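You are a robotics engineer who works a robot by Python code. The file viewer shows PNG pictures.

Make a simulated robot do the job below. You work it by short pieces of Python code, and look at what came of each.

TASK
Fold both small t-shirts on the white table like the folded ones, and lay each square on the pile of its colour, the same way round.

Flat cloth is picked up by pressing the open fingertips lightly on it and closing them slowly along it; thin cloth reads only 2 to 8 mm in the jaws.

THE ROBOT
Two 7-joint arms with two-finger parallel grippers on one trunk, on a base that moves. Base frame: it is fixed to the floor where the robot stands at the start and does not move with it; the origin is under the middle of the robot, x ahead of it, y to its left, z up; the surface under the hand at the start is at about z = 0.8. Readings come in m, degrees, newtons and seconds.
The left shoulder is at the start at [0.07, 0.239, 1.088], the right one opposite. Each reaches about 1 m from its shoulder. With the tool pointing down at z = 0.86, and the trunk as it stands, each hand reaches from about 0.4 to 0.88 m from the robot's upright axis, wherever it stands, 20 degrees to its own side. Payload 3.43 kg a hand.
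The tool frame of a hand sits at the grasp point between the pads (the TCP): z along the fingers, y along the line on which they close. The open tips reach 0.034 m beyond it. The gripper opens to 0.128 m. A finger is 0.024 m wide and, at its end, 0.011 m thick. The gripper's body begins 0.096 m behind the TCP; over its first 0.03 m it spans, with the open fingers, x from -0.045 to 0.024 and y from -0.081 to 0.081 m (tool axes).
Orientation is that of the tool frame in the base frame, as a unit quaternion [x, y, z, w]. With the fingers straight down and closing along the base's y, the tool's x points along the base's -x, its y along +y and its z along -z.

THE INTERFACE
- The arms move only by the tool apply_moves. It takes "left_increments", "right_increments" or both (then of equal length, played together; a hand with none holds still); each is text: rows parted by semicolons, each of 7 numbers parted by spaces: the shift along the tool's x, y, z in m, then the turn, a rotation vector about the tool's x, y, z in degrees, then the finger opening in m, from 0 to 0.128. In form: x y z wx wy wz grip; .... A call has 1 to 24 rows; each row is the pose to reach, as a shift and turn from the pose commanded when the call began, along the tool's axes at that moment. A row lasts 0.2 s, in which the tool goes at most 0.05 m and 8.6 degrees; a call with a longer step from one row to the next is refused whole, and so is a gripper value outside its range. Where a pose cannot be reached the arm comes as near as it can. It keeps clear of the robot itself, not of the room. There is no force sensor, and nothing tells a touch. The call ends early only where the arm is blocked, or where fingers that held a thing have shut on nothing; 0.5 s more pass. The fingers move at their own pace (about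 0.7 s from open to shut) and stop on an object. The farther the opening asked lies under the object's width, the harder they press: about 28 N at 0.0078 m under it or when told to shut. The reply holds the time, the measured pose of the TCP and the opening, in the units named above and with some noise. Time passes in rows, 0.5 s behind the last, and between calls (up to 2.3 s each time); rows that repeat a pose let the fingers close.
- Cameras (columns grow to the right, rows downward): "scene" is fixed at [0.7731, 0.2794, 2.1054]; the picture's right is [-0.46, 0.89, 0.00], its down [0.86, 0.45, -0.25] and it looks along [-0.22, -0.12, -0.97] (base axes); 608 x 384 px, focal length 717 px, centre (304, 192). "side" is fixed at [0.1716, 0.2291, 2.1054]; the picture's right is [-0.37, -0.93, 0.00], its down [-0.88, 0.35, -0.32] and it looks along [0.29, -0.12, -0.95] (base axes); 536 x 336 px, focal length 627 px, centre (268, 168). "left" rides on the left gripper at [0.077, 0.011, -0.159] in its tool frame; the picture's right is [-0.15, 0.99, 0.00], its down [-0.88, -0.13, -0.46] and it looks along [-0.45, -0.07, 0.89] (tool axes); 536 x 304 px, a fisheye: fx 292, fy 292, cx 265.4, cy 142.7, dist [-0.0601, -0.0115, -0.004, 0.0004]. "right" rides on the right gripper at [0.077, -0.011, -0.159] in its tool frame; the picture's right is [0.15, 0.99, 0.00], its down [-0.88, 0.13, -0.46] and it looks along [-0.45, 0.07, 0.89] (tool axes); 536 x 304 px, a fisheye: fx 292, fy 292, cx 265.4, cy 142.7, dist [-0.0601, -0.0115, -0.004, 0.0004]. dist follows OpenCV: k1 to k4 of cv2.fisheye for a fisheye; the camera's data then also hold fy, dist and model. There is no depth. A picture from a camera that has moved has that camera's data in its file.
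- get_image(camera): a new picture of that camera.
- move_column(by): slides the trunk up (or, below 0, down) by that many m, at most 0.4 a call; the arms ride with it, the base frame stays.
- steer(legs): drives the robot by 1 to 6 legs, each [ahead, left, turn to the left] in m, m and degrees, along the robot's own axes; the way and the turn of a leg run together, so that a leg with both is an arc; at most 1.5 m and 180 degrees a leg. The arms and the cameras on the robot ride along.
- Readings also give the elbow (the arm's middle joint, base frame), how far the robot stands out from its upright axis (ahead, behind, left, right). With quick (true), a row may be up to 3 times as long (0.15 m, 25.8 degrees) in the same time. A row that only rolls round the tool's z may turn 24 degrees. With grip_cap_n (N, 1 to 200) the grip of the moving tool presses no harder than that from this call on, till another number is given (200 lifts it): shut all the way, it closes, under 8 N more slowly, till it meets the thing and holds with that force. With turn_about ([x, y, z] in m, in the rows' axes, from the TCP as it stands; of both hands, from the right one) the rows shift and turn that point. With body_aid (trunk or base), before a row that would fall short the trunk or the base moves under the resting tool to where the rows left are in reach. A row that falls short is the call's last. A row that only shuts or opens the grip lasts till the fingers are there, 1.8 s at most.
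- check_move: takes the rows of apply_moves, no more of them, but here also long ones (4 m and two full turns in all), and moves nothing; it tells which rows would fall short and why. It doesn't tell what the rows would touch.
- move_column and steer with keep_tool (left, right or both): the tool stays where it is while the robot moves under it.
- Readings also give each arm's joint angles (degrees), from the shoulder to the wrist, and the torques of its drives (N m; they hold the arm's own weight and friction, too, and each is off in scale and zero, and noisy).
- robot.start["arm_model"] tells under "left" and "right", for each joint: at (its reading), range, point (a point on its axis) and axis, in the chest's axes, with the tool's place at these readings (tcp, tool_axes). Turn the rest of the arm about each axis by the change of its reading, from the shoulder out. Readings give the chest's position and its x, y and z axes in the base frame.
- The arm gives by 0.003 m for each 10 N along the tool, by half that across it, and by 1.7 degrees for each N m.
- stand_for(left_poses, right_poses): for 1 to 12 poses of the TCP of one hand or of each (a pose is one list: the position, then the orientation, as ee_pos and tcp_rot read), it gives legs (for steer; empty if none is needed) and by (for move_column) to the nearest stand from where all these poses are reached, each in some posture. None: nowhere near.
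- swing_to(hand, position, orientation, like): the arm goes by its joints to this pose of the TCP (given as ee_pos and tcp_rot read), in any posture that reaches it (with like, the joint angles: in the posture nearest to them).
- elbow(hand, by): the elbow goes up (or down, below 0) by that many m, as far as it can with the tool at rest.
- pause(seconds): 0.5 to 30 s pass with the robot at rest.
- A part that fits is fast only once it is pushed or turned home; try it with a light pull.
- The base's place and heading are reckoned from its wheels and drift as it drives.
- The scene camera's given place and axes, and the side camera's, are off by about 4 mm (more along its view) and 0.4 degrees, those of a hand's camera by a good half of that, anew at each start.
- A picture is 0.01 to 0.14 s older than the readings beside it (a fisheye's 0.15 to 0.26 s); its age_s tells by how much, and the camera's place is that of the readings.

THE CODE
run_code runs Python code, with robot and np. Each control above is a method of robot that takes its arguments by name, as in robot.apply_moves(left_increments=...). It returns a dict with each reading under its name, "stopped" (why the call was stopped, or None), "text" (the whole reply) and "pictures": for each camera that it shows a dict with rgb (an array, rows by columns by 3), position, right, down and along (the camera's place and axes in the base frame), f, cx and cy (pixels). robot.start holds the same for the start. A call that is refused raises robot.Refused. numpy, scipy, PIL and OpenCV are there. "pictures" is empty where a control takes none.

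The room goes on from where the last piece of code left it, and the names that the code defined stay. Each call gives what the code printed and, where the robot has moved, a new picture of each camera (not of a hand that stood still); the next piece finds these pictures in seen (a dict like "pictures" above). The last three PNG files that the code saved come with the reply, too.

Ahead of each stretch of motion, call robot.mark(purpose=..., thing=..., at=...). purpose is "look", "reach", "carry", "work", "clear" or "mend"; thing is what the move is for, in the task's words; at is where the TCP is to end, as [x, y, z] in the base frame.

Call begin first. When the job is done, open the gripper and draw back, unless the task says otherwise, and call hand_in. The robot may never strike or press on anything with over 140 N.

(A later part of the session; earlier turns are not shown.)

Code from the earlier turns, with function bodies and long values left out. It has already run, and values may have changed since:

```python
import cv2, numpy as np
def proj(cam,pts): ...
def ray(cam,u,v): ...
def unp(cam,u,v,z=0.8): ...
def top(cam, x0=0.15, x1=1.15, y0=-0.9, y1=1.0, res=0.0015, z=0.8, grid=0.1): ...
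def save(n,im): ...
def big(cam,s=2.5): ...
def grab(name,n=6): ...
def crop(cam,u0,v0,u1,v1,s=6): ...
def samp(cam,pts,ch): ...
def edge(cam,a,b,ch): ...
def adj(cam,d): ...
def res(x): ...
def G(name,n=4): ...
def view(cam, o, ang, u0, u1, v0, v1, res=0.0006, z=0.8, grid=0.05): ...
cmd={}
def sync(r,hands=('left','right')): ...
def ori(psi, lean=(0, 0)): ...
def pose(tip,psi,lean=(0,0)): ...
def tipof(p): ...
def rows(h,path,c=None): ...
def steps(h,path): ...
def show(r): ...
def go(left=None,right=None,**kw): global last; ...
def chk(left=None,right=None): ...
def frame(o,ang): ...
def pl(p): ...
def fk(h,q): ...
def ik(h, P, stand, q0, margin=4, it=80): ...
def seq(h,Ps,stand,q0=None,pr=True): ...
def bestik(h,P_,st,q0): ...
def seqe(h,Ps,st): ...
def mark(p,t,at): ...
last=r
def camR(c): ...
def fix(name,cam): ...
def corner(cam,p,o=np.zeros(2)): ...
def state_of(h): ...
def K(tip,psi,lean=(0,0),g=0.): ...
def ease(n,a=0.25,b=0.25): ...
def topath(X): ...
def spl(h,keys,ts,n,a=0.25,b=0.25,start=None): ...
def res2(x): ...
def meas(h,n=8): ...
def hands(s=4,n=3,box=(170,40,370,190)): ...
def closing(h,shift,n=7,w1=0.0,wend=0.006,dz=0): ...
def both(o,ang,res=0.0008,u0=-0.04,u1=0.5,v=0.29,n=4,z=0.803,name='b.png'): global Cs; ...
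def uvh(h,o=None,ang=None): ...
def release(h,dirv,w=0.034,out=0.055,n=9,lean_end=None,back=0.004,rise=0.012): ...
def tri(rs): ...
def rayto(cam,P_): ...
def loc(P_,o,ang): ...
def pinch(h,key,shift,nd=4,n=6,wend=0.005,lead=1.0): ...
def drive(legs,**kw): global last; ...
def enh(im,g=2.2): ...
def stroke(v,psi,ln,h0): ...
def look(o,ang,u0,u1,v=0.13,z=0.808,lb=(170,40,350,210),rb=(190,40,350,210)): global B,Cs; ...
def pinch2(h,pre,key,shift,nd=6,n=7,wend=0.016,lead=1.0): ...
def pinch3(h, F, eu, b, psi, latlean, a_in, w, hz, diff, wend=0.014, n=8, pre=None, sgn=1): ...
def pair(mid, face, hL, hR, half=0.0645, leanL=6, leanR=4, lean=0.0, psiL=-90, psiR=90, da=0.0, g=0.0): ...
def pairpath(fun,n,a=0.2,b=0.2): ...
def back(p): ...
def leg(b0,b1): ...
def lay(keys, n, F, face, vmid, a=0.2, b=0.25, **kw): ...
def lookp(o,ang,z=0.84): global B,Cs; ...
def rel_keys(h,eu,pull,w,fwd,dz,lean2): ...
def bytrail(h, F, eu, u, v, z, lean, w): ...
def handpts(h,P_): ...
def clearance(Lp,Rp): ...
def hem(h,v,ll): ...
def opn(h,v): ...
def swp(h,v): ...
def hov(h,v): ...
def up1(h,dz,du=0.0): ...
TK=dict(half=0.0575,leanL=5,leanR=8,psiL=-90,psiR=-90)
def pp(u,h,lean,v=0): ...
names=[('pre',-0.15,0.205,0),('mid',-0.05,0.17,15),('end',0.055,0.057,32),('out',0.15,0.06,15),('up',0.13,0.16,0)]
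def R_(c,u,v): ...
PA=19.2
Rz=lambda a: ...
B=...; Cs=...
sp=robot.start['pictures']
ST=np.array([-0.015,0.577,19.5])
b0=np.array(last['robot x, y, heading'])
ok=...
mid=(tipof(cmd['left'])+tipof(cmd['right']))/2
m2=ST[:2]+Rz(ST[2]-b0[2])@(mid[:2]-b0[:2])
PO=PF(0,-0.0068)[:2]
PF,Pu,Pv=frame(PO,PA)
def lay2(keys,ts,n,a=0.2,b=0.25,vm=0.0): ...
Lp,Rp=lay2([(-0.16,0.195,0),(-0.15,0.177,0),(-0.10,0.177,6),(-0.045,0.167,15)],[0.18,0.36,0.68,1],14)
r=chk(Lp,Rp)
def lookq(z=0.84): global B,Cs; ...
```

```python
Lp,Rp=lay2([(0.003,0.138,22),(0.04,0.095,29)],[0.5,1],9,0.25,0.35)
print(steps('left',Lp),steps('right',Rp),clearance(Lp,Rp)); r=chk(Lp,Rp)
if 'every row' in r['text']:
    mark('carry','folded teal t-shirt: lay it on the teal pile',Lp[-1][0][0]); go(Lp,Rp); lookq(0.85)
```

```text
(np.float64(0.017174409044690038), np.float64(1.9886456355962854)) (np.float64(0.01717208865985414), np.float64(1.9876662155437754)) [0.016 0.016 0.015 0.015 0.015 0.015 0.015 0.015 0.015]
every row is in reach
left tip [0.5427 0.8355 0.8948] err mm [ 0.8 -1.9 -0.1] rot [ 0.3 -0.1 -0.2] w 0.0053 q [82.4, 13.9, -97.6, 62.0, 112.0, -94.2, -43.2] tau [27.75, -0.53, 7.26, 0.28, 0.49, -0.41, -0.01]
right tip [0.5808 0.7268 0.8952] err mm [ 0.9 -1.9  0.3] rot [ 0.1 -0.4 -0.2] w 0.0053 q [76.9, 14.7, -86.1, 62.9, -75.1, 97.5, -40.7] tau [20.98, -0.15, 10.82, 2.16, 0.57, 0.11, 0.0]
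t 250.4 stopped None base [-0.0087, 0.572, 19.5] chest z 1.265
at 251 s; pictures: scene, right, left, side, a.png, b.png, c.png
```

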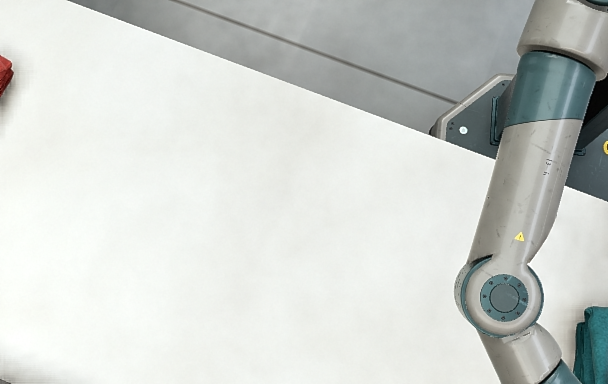

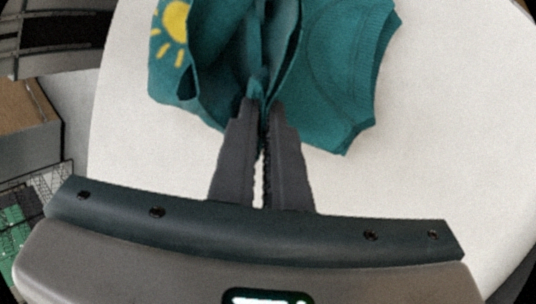

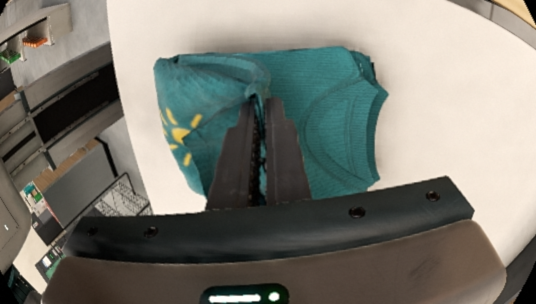

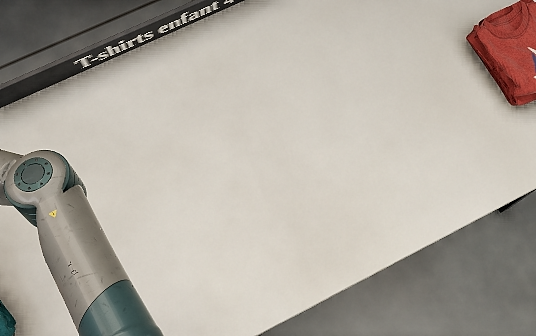

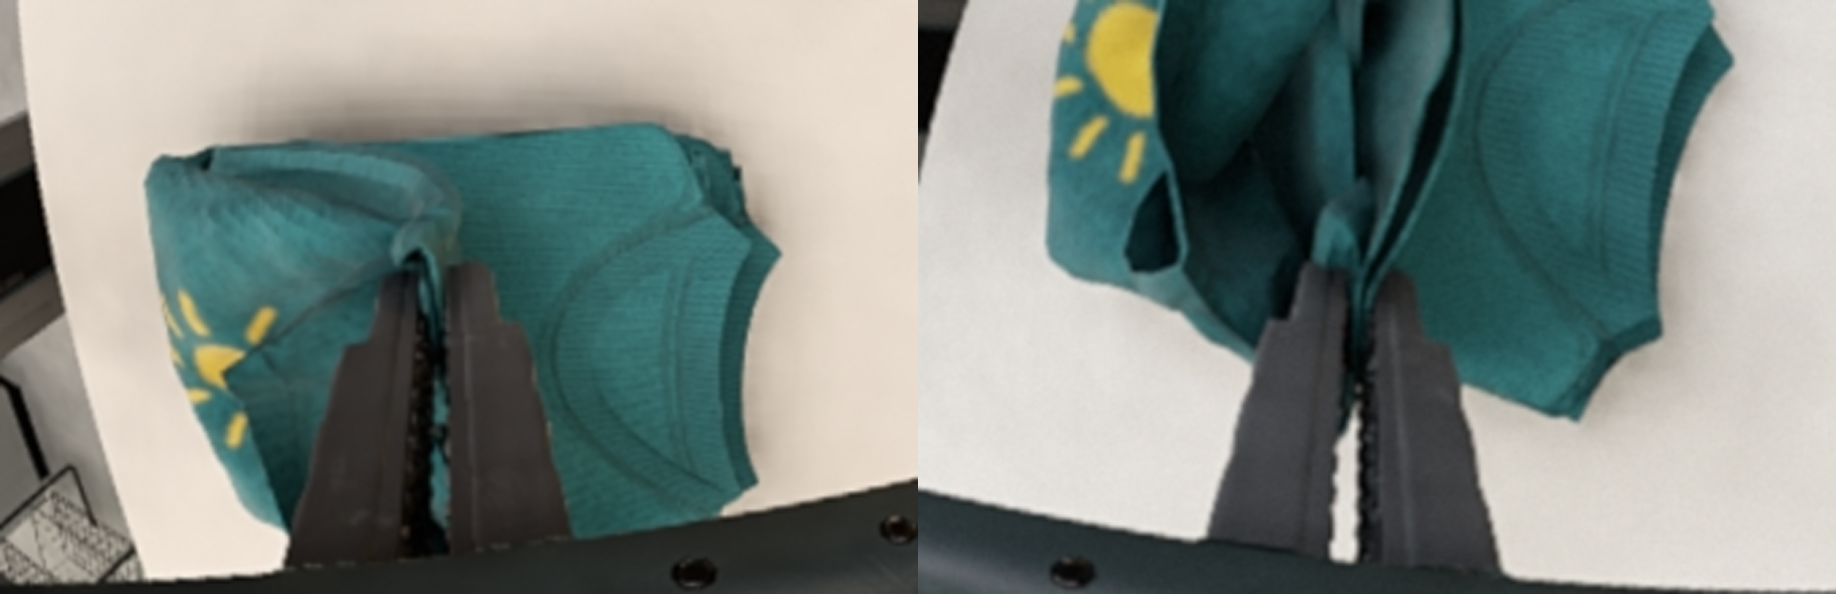

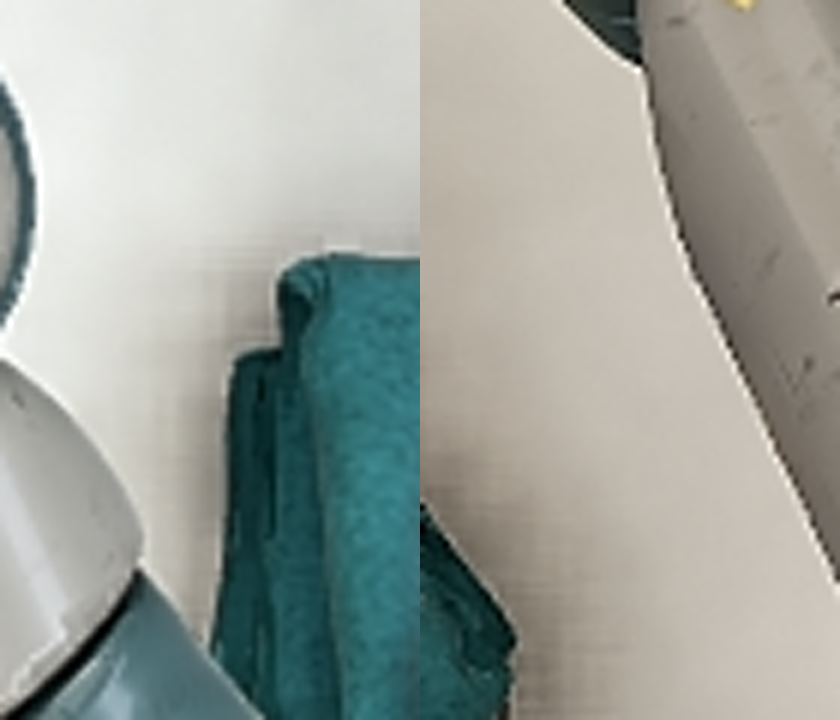

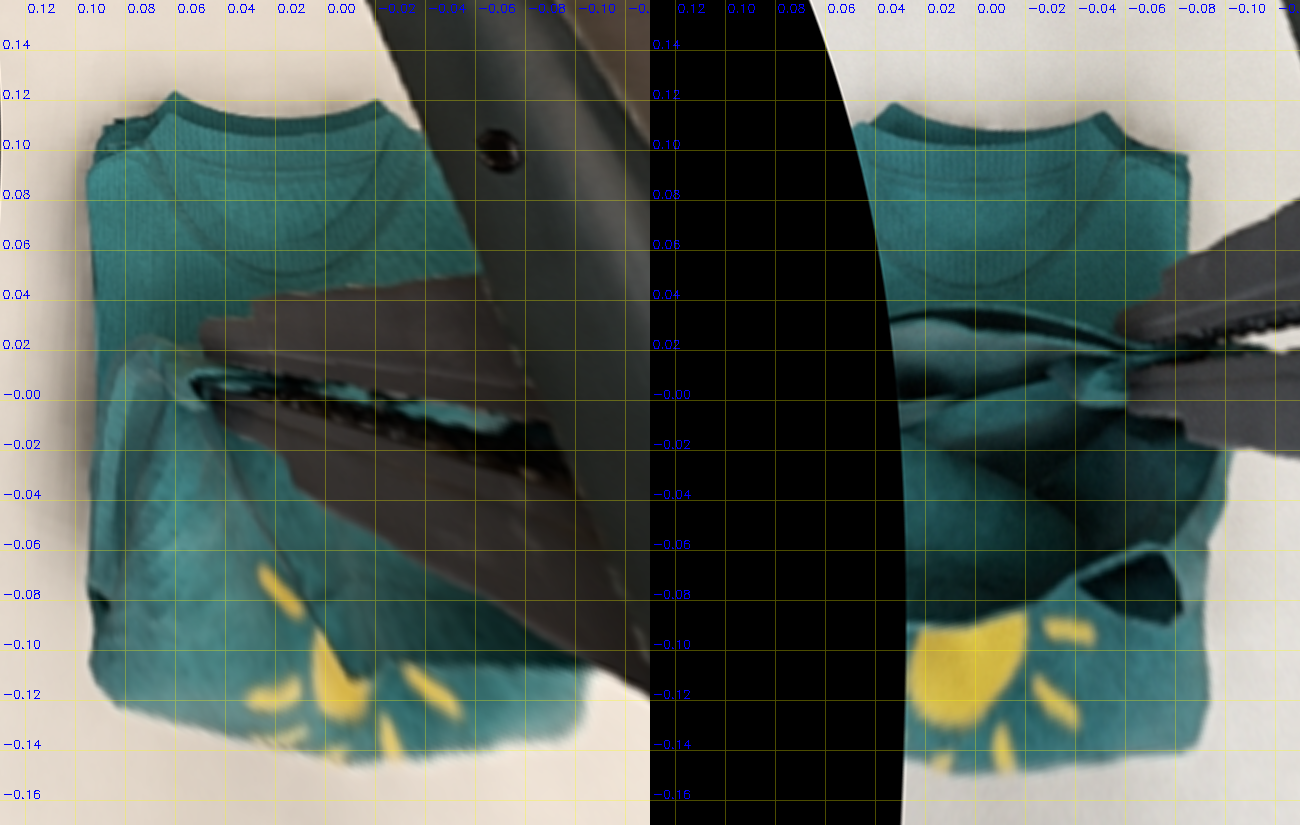

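```python
for nm,px,z in [('pile corner',(577,323),0.808),('shirt corner',(586,308),0.845),('shirt fold',(606,307.5),0.85)]:
    print(nm,loc(unp(Cs['scene'],*px,z),PO,PA))
print('sun',loc(tri([R_(B['left'],180,133),R_(B['right'],178,22)]),PO,PA))
print('corner',loc(tri([R_(Cs['scene'],589,308),R_(B['right'],149,95)]),PO,PA))
print([(k,loc(np.array(B[k]['position']),PO,PA)) for k in B])
save('a.png',np.hstack([enh(crop(B['left'],130,30,310,210,5),1.5),enh(crop(B['right'],130,0,310,180,5),1.5)]))
```

```text
pile corner [-0.1003 -0.0789  0.008 ]
shirt corner [-0.1236 -0.0779  0.045 ]
shirt fold [-0.1287 -0.0454  0.05  ]
sun [-0.1013  0.0026  0.0555]
corner [-0.1203 -0.0817  0.0656]
[('left', array([0.1427, 0.1474, 0.2505])), ('right', array([ 0.1281, -0.0099,  0.2785]))]
at 251 s; pictures: a.png
```

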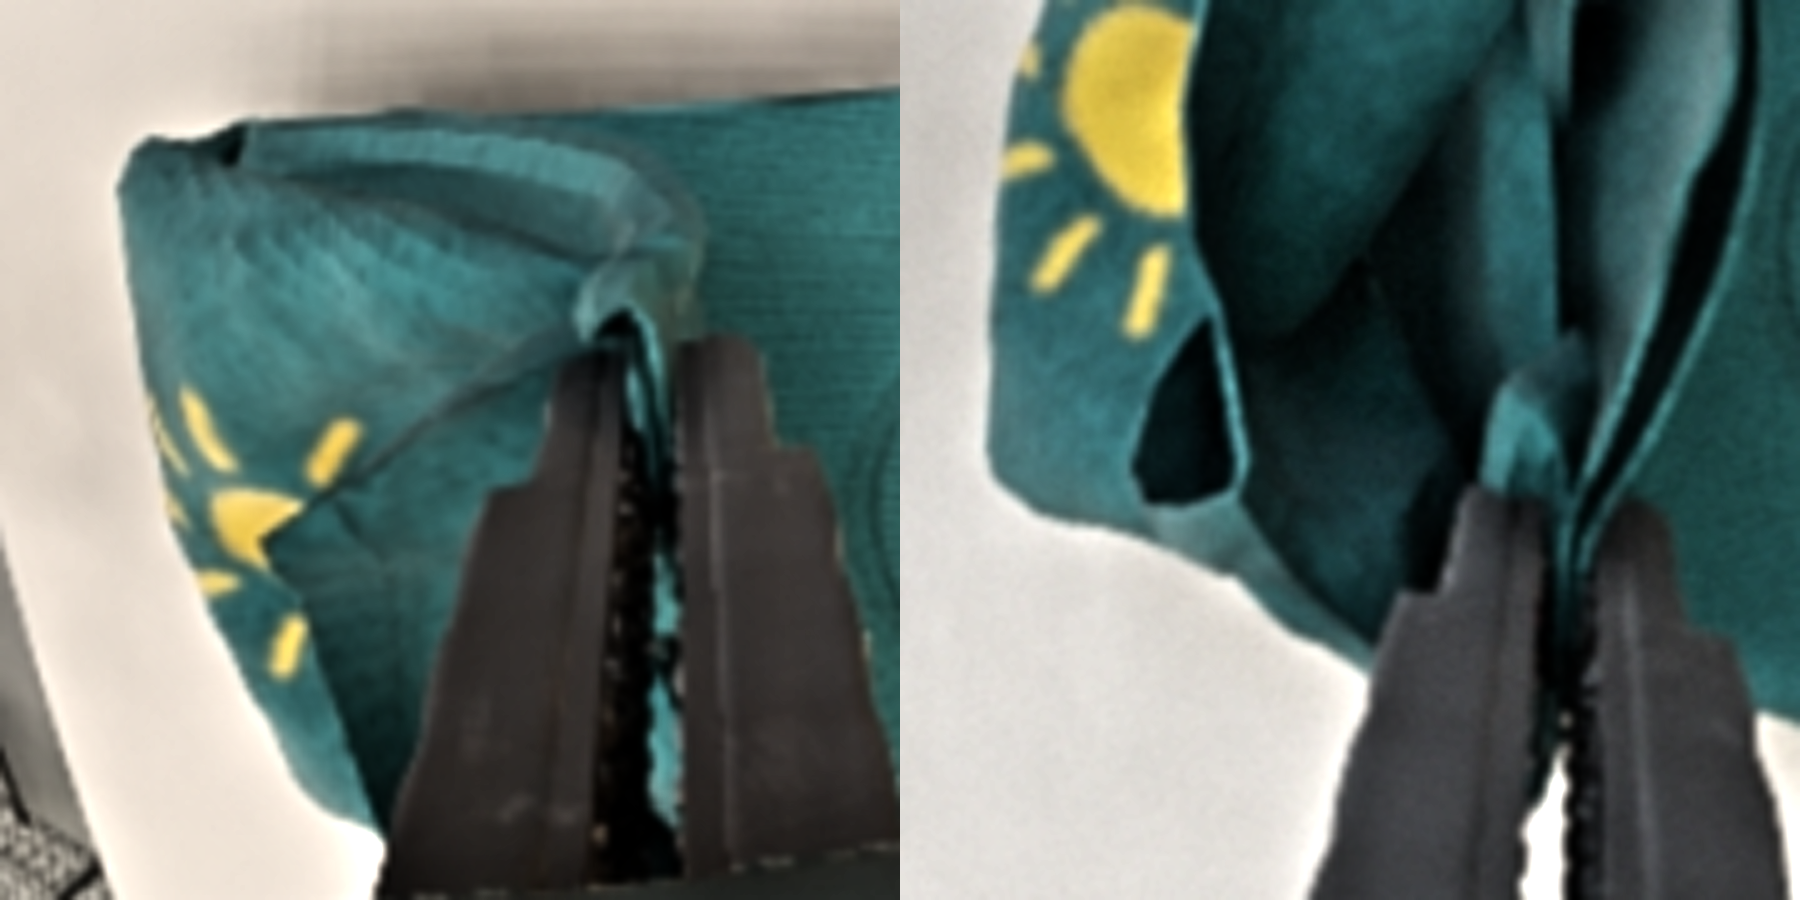

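```python
Lp,Rp=lay2([(0.061,0.062,33)],[1],6,0.3,0.4,vm=-0.001)
print(steps('left',Lp),steps('right',Rp),clearance(Lp,Rp)); r=chk(Lp,Rp)
if 'every row' in r['text']:
    mark('carry','folded teal t-shirt: lay it on the teal pile',Lp[-1][0][0]); go(Lp,Rp); lookq(0.85)
    save('a.png',np.hstack([enh(crop(B['left'],130,30,350,210,4.3),1.5),enh(crop(B['right'],130,0,350,180,4.3),1.5)]))
```

```text
(np.float64(0.00922181297985582), np.float64(0.8938131396677306)) (np.float64(0.009220324953827155), np.float64(0.8933749087424983)) [0.015 0.015 0.014 0.014 0.014 0.014]
every row is in reach
left tip [0.5631 0.8414 0.8622] err mm [ 1.  -1.9  0.2] rot [ 0.2 -0.  -0. ] w 0.0053 q [78.6, 6.7, -97.6, 43.4, 111.9, -99.2, -53.7] tau [28.49, -1.19, 5.57, -0.56, 0.25, -0.43, -0.05]
right tip [0.6006 0.7331 0.8616] err mm [ 0.6 -1.6 -0.3] rot [ 0.2 -0.2 -0.1] w 0.0053 q [74.9, 7.7, -87.1, 44.6, -75.0, 101.0, -52.0] tau [21.45, -0.42, 8.5, 2.37, 0.52, 0.17, 0.02]
t 252.4 stopped None base [-0.0087, 0.572, 19.5] chest z 1.265
at 253 s; pictures: scene, right, left, side, b.png, c.png, a.png
```

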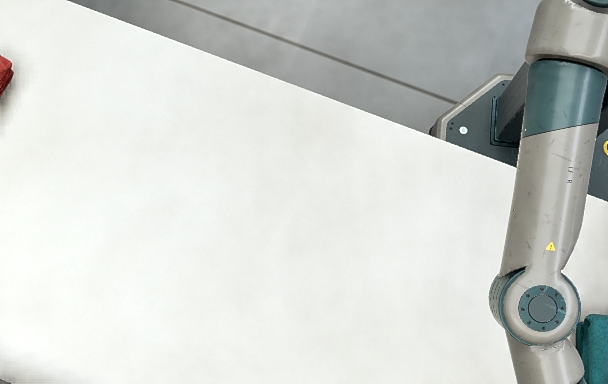

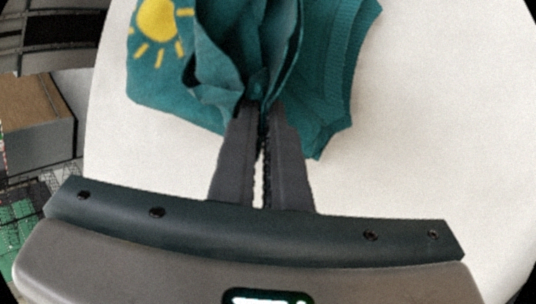

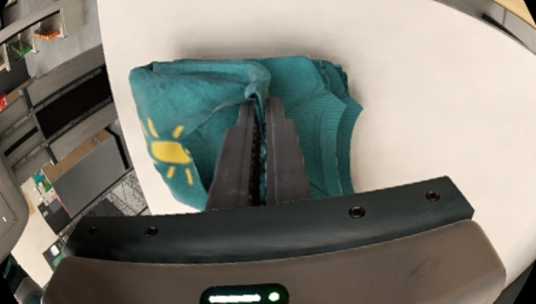

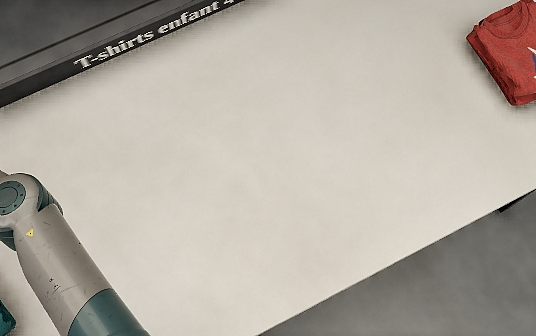

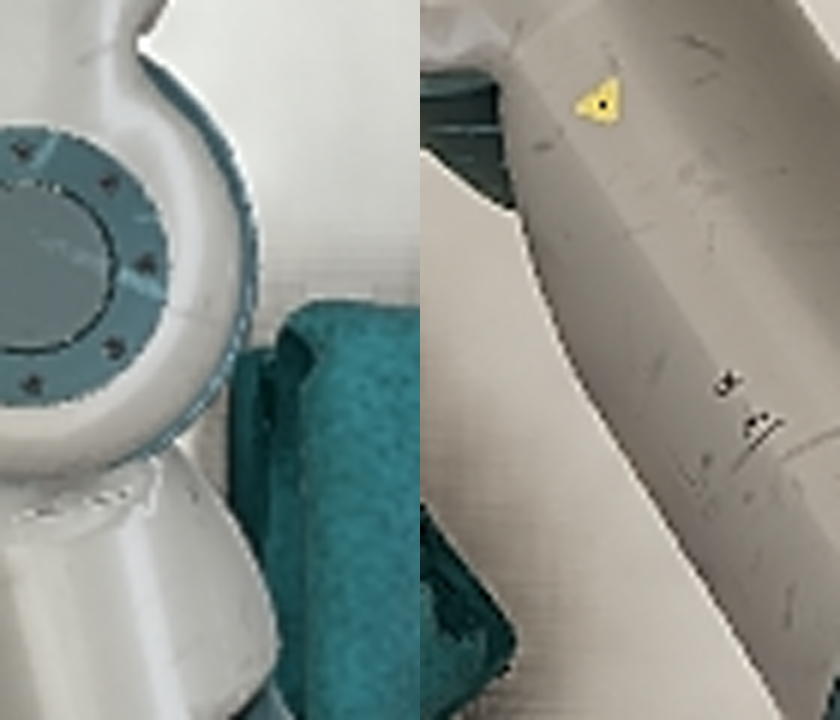

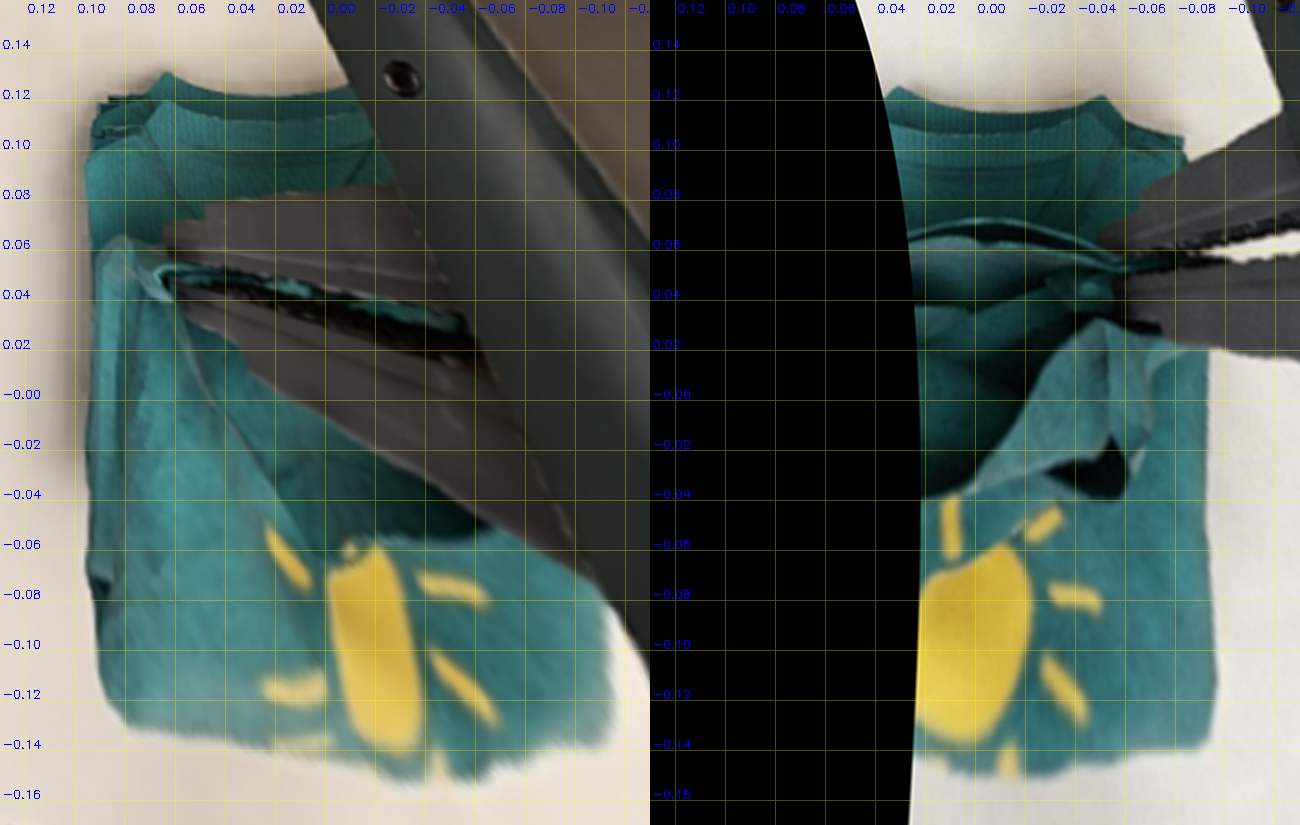

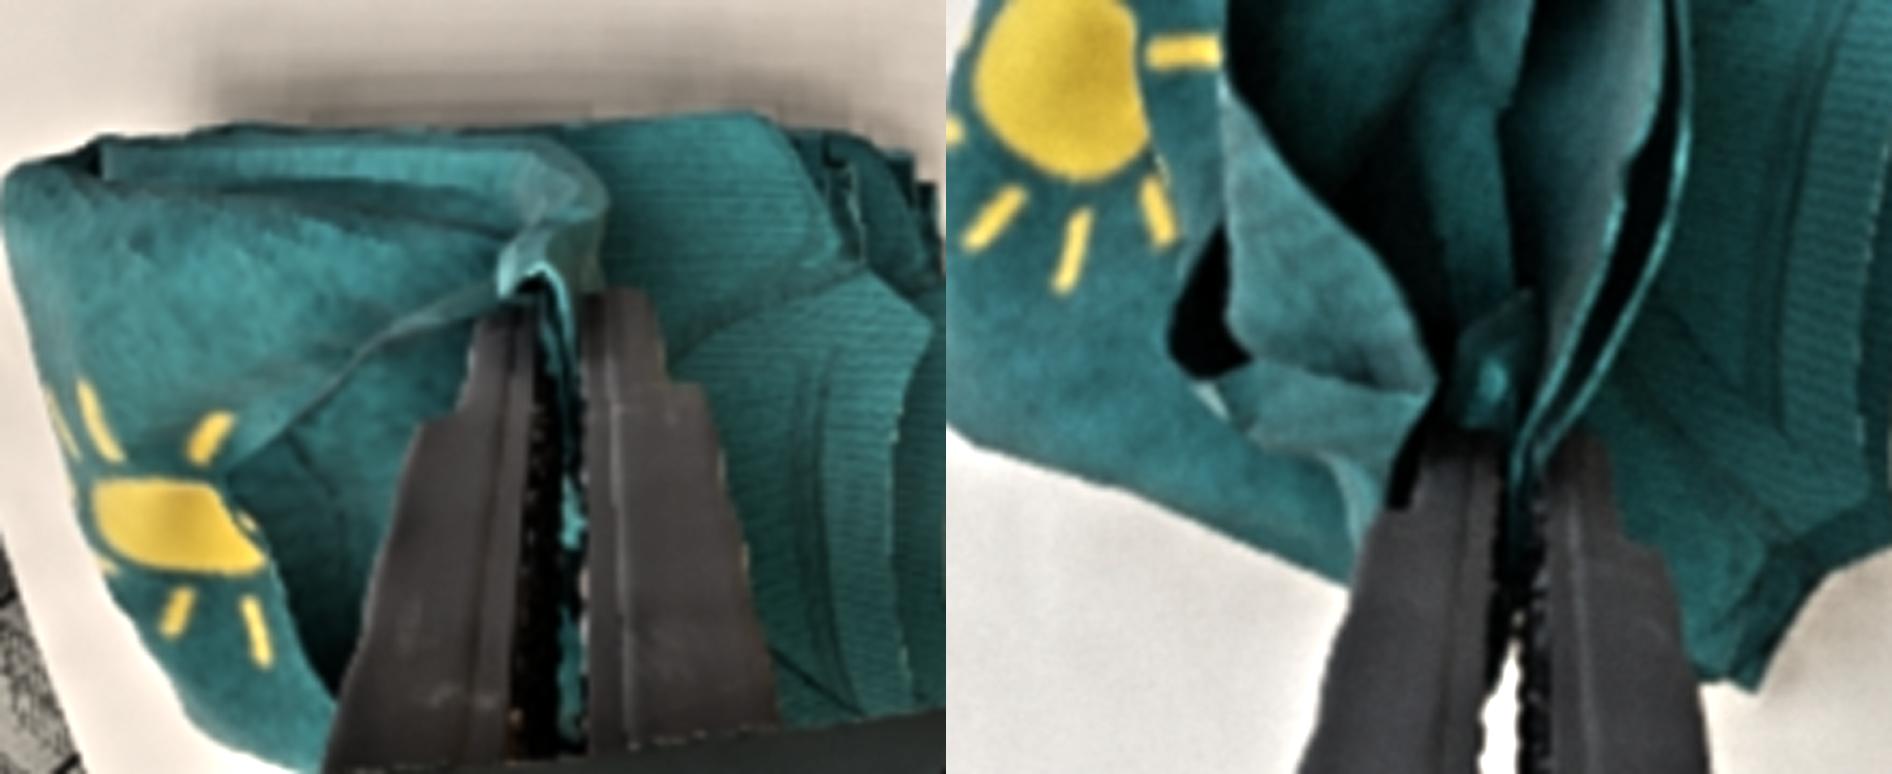

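```python
def rel3(h):
    v=uvh(h,PO,PA)[1]
    return spl(h,[bytrail(h,PF,Pu,0.060,v,0.8635,31,0.024),bytrail(h,PF,Pu,0.092,v,0.861,24,0.028),bytrail(h,PF,Pu,0.135,v,0.861,14,0.032)],[0.3,0.62,1],12,0.15,0.25)
Lp,Rp=rel3('left'),rel3('right')
print(steps('left',Lp),steps('right',Rp),clearance(Lp,Rp)); r=chk(Lp,Rp)
if 'every row' in r['text']:
    mark('clear','folded teal t-shirt on the teal pile',Lp[-1][0][0]); go(Lp,Rp); lookq(0.85)
    save('a.png',np.hstack([enh(crop(B['left'],110,20,330,210,4.3),1.5),enh(crop(B['right'],110,0,330,190,4.3),1.5)]))
```

```text
(np.float64(0.010720220005171026), np.float64(2.5104892042533957)) (np.float64(0.010722931016964584), np.float64(2.5092504968027987)) [0.014 0.014 0.014 0.014 0.015 0.015 0.015 0.015 0.016 0.016 0.016 0.016]
every row is in reach
left tip [0.6473 0.8717 0.8578] err mm [ 0.7 -1.   0.7] rot [0.1 0.1 0. ] w 0.0303 q [82.1, 6.7, -99.8, 43.3, 104.5, -85.3, -55.1] tau [29.61, 0.05, 5.82, -0.69, 0.15, -0.23, -0.01]
right tip [0.6856 0.7627 0.8571] err mm [ 1.2 -1.3 -0.1] rot [0.2 0.1 0. ] w 0.0303 q [78.1, 7.6, -88.4, 43.9, -83.5, 87.8, -54.4] tau [21.6, -0.28, 8.6, 1.6, 0.31, 0.04, 0.01]
t 256.9 stopped None base [-0.0087, 0.572, 19.5] chest z 1.262
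at 257 s; pictures: scene, right, left, side, b.png, c.png, a.png
```

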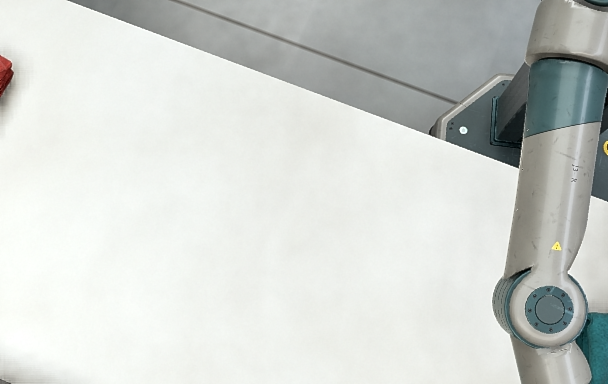

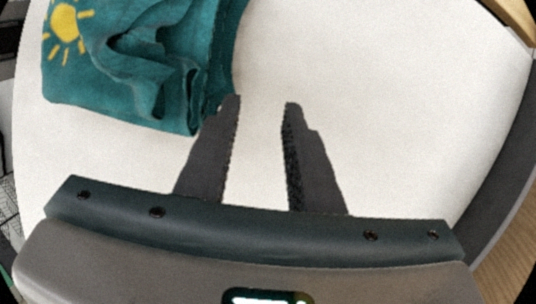

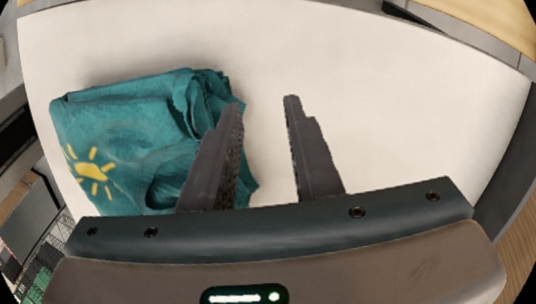

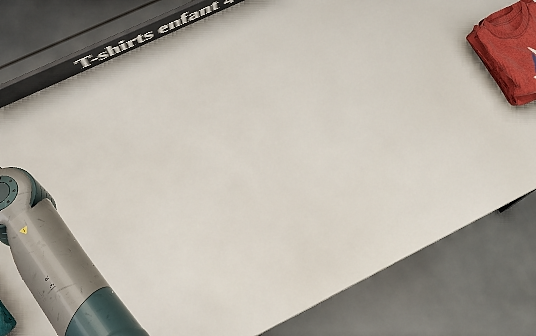

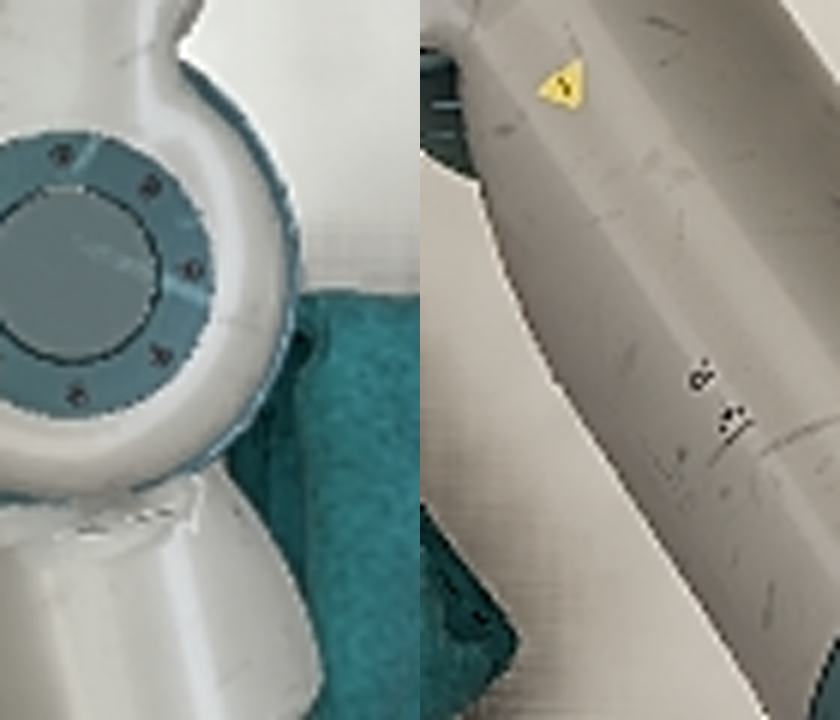

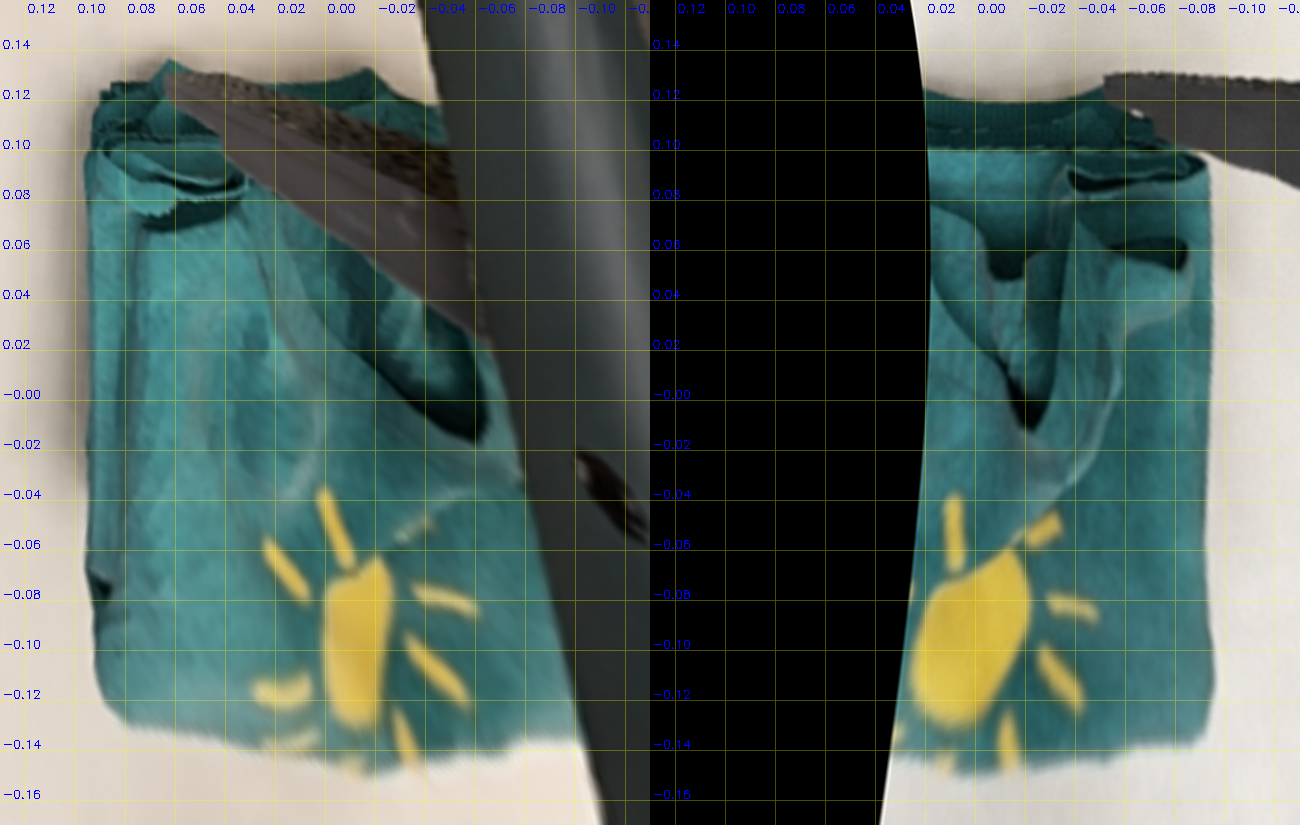

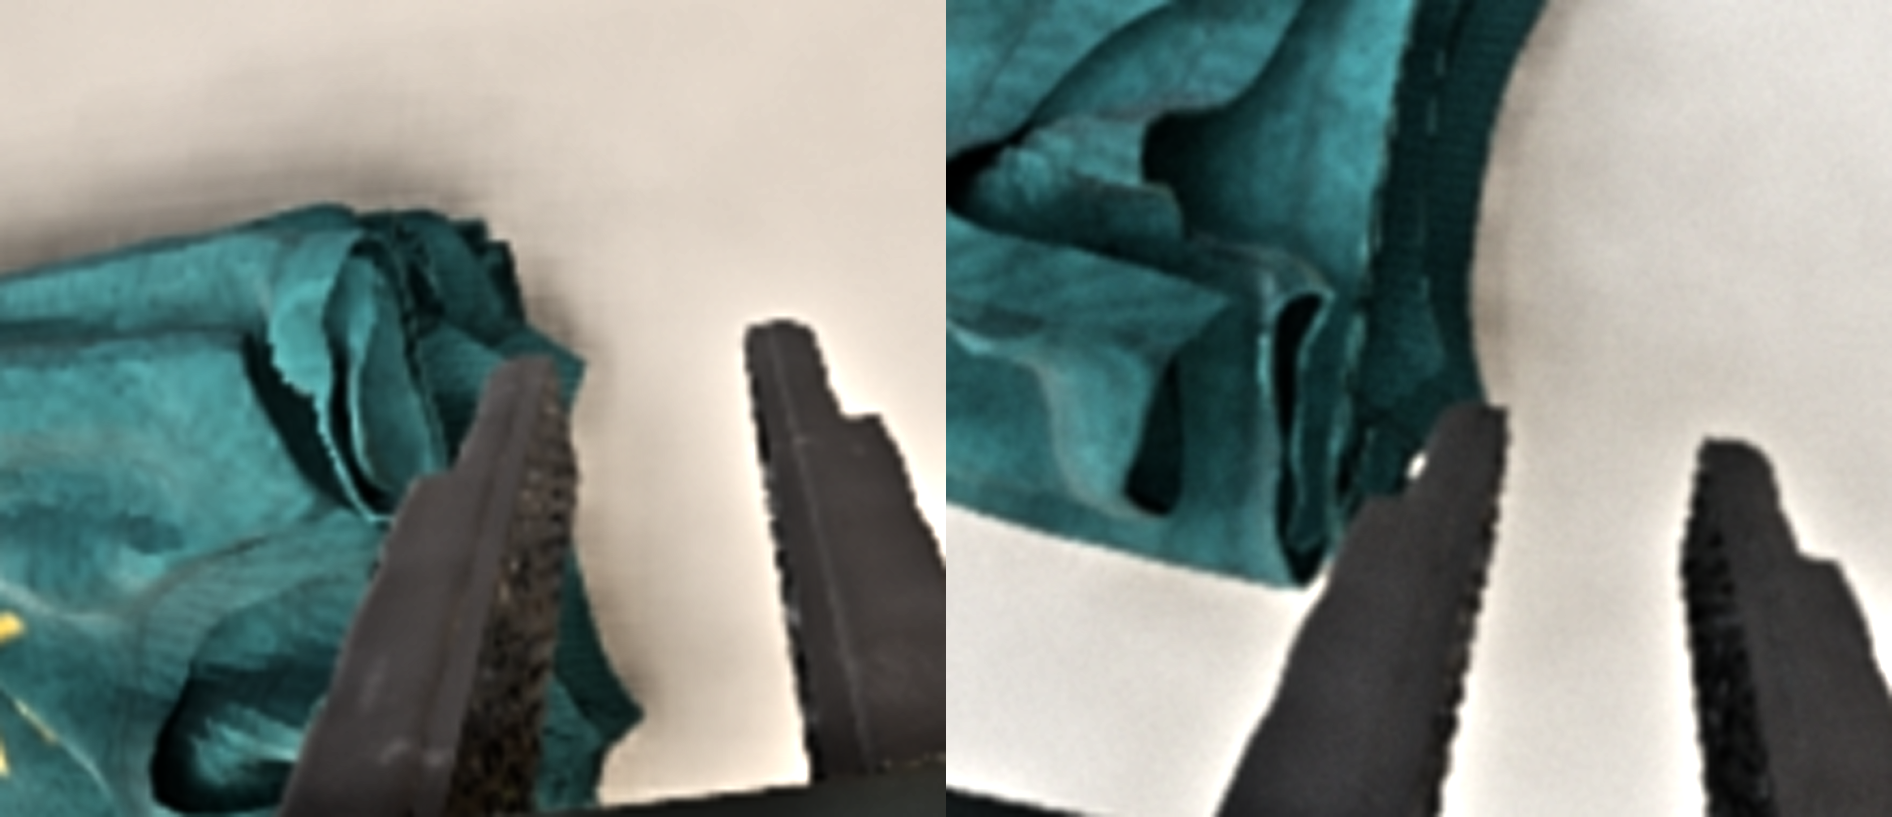

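```python
ks=[pair(PF(u,0)[:2],PA+180,h,h,lean=l,g=g,**{**TK,'half':hf}) for u,h,l,g,hf in[(0.148,0.095,10,0.034,0.0575),(0.075,0.125,0,0.04,0.06)]]
Lp=spl('left',[k[0] for k in ks],[0.35,1],9); Rp=spl('right',[k[1] for k in ks],[0.35,1],9)
print(steps('left',Lp),steps('right',Rp),clearance(Lp,Rp)); r=chk(Lp,Rp)
if 'every row' in r['text']:
    B0=B
    mark('mend','teal t-shirt: straighten the rumpled collar',Lp[-1][0][0]); go(Lp,Rp); lookq(0.855)
    save('a.png',np.hstack([enh(crop(B['left'],120,20,340,210,4.3),1.5),enh(crop(B['right'],120,0,340,190,4.3),1.5)]))
```

```text
(np.float64(0.021388472754705075), np.float64(2.184531394040408)) (np.float64(0.021398533745008788), np.float64(2.1834501922195044)) [0.016 0.016 0.016 0.016 0.017 0.018 0.019 0.02  0.021]
every row is in reach
left tip [0.575  0.8495 0.9257] err mm [ 0.9 -1.5  0.7] rot [ 0.   0.2 -0.1] w 0.0393 q [92.4, 23.1, -104.0, 90.4, 94.1, -72.3, -24.2] tau [25.98, -0.3, 9.11, -0.03, 0.06, -0.12, -0.03]
right tip [0.6146 0.7357 0.9253] err mm [ 1.1 -2.1  0.3] rot [ 0.1  0.2 -0. ] w 0.0393 q [83.5, 24.5, -90.6, 90.6, -92.8, 79.2, -23.7] tau [19.27, -0.2, 12.68, 1.53, 0.07, -0.14, 0.03]
t 260.0 stopped None base [-0.0087, 0.572, 19.5] chest z 1.2639
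at 260 s; pictures: scene, right, left, side, b.png, c.png, a.png
```

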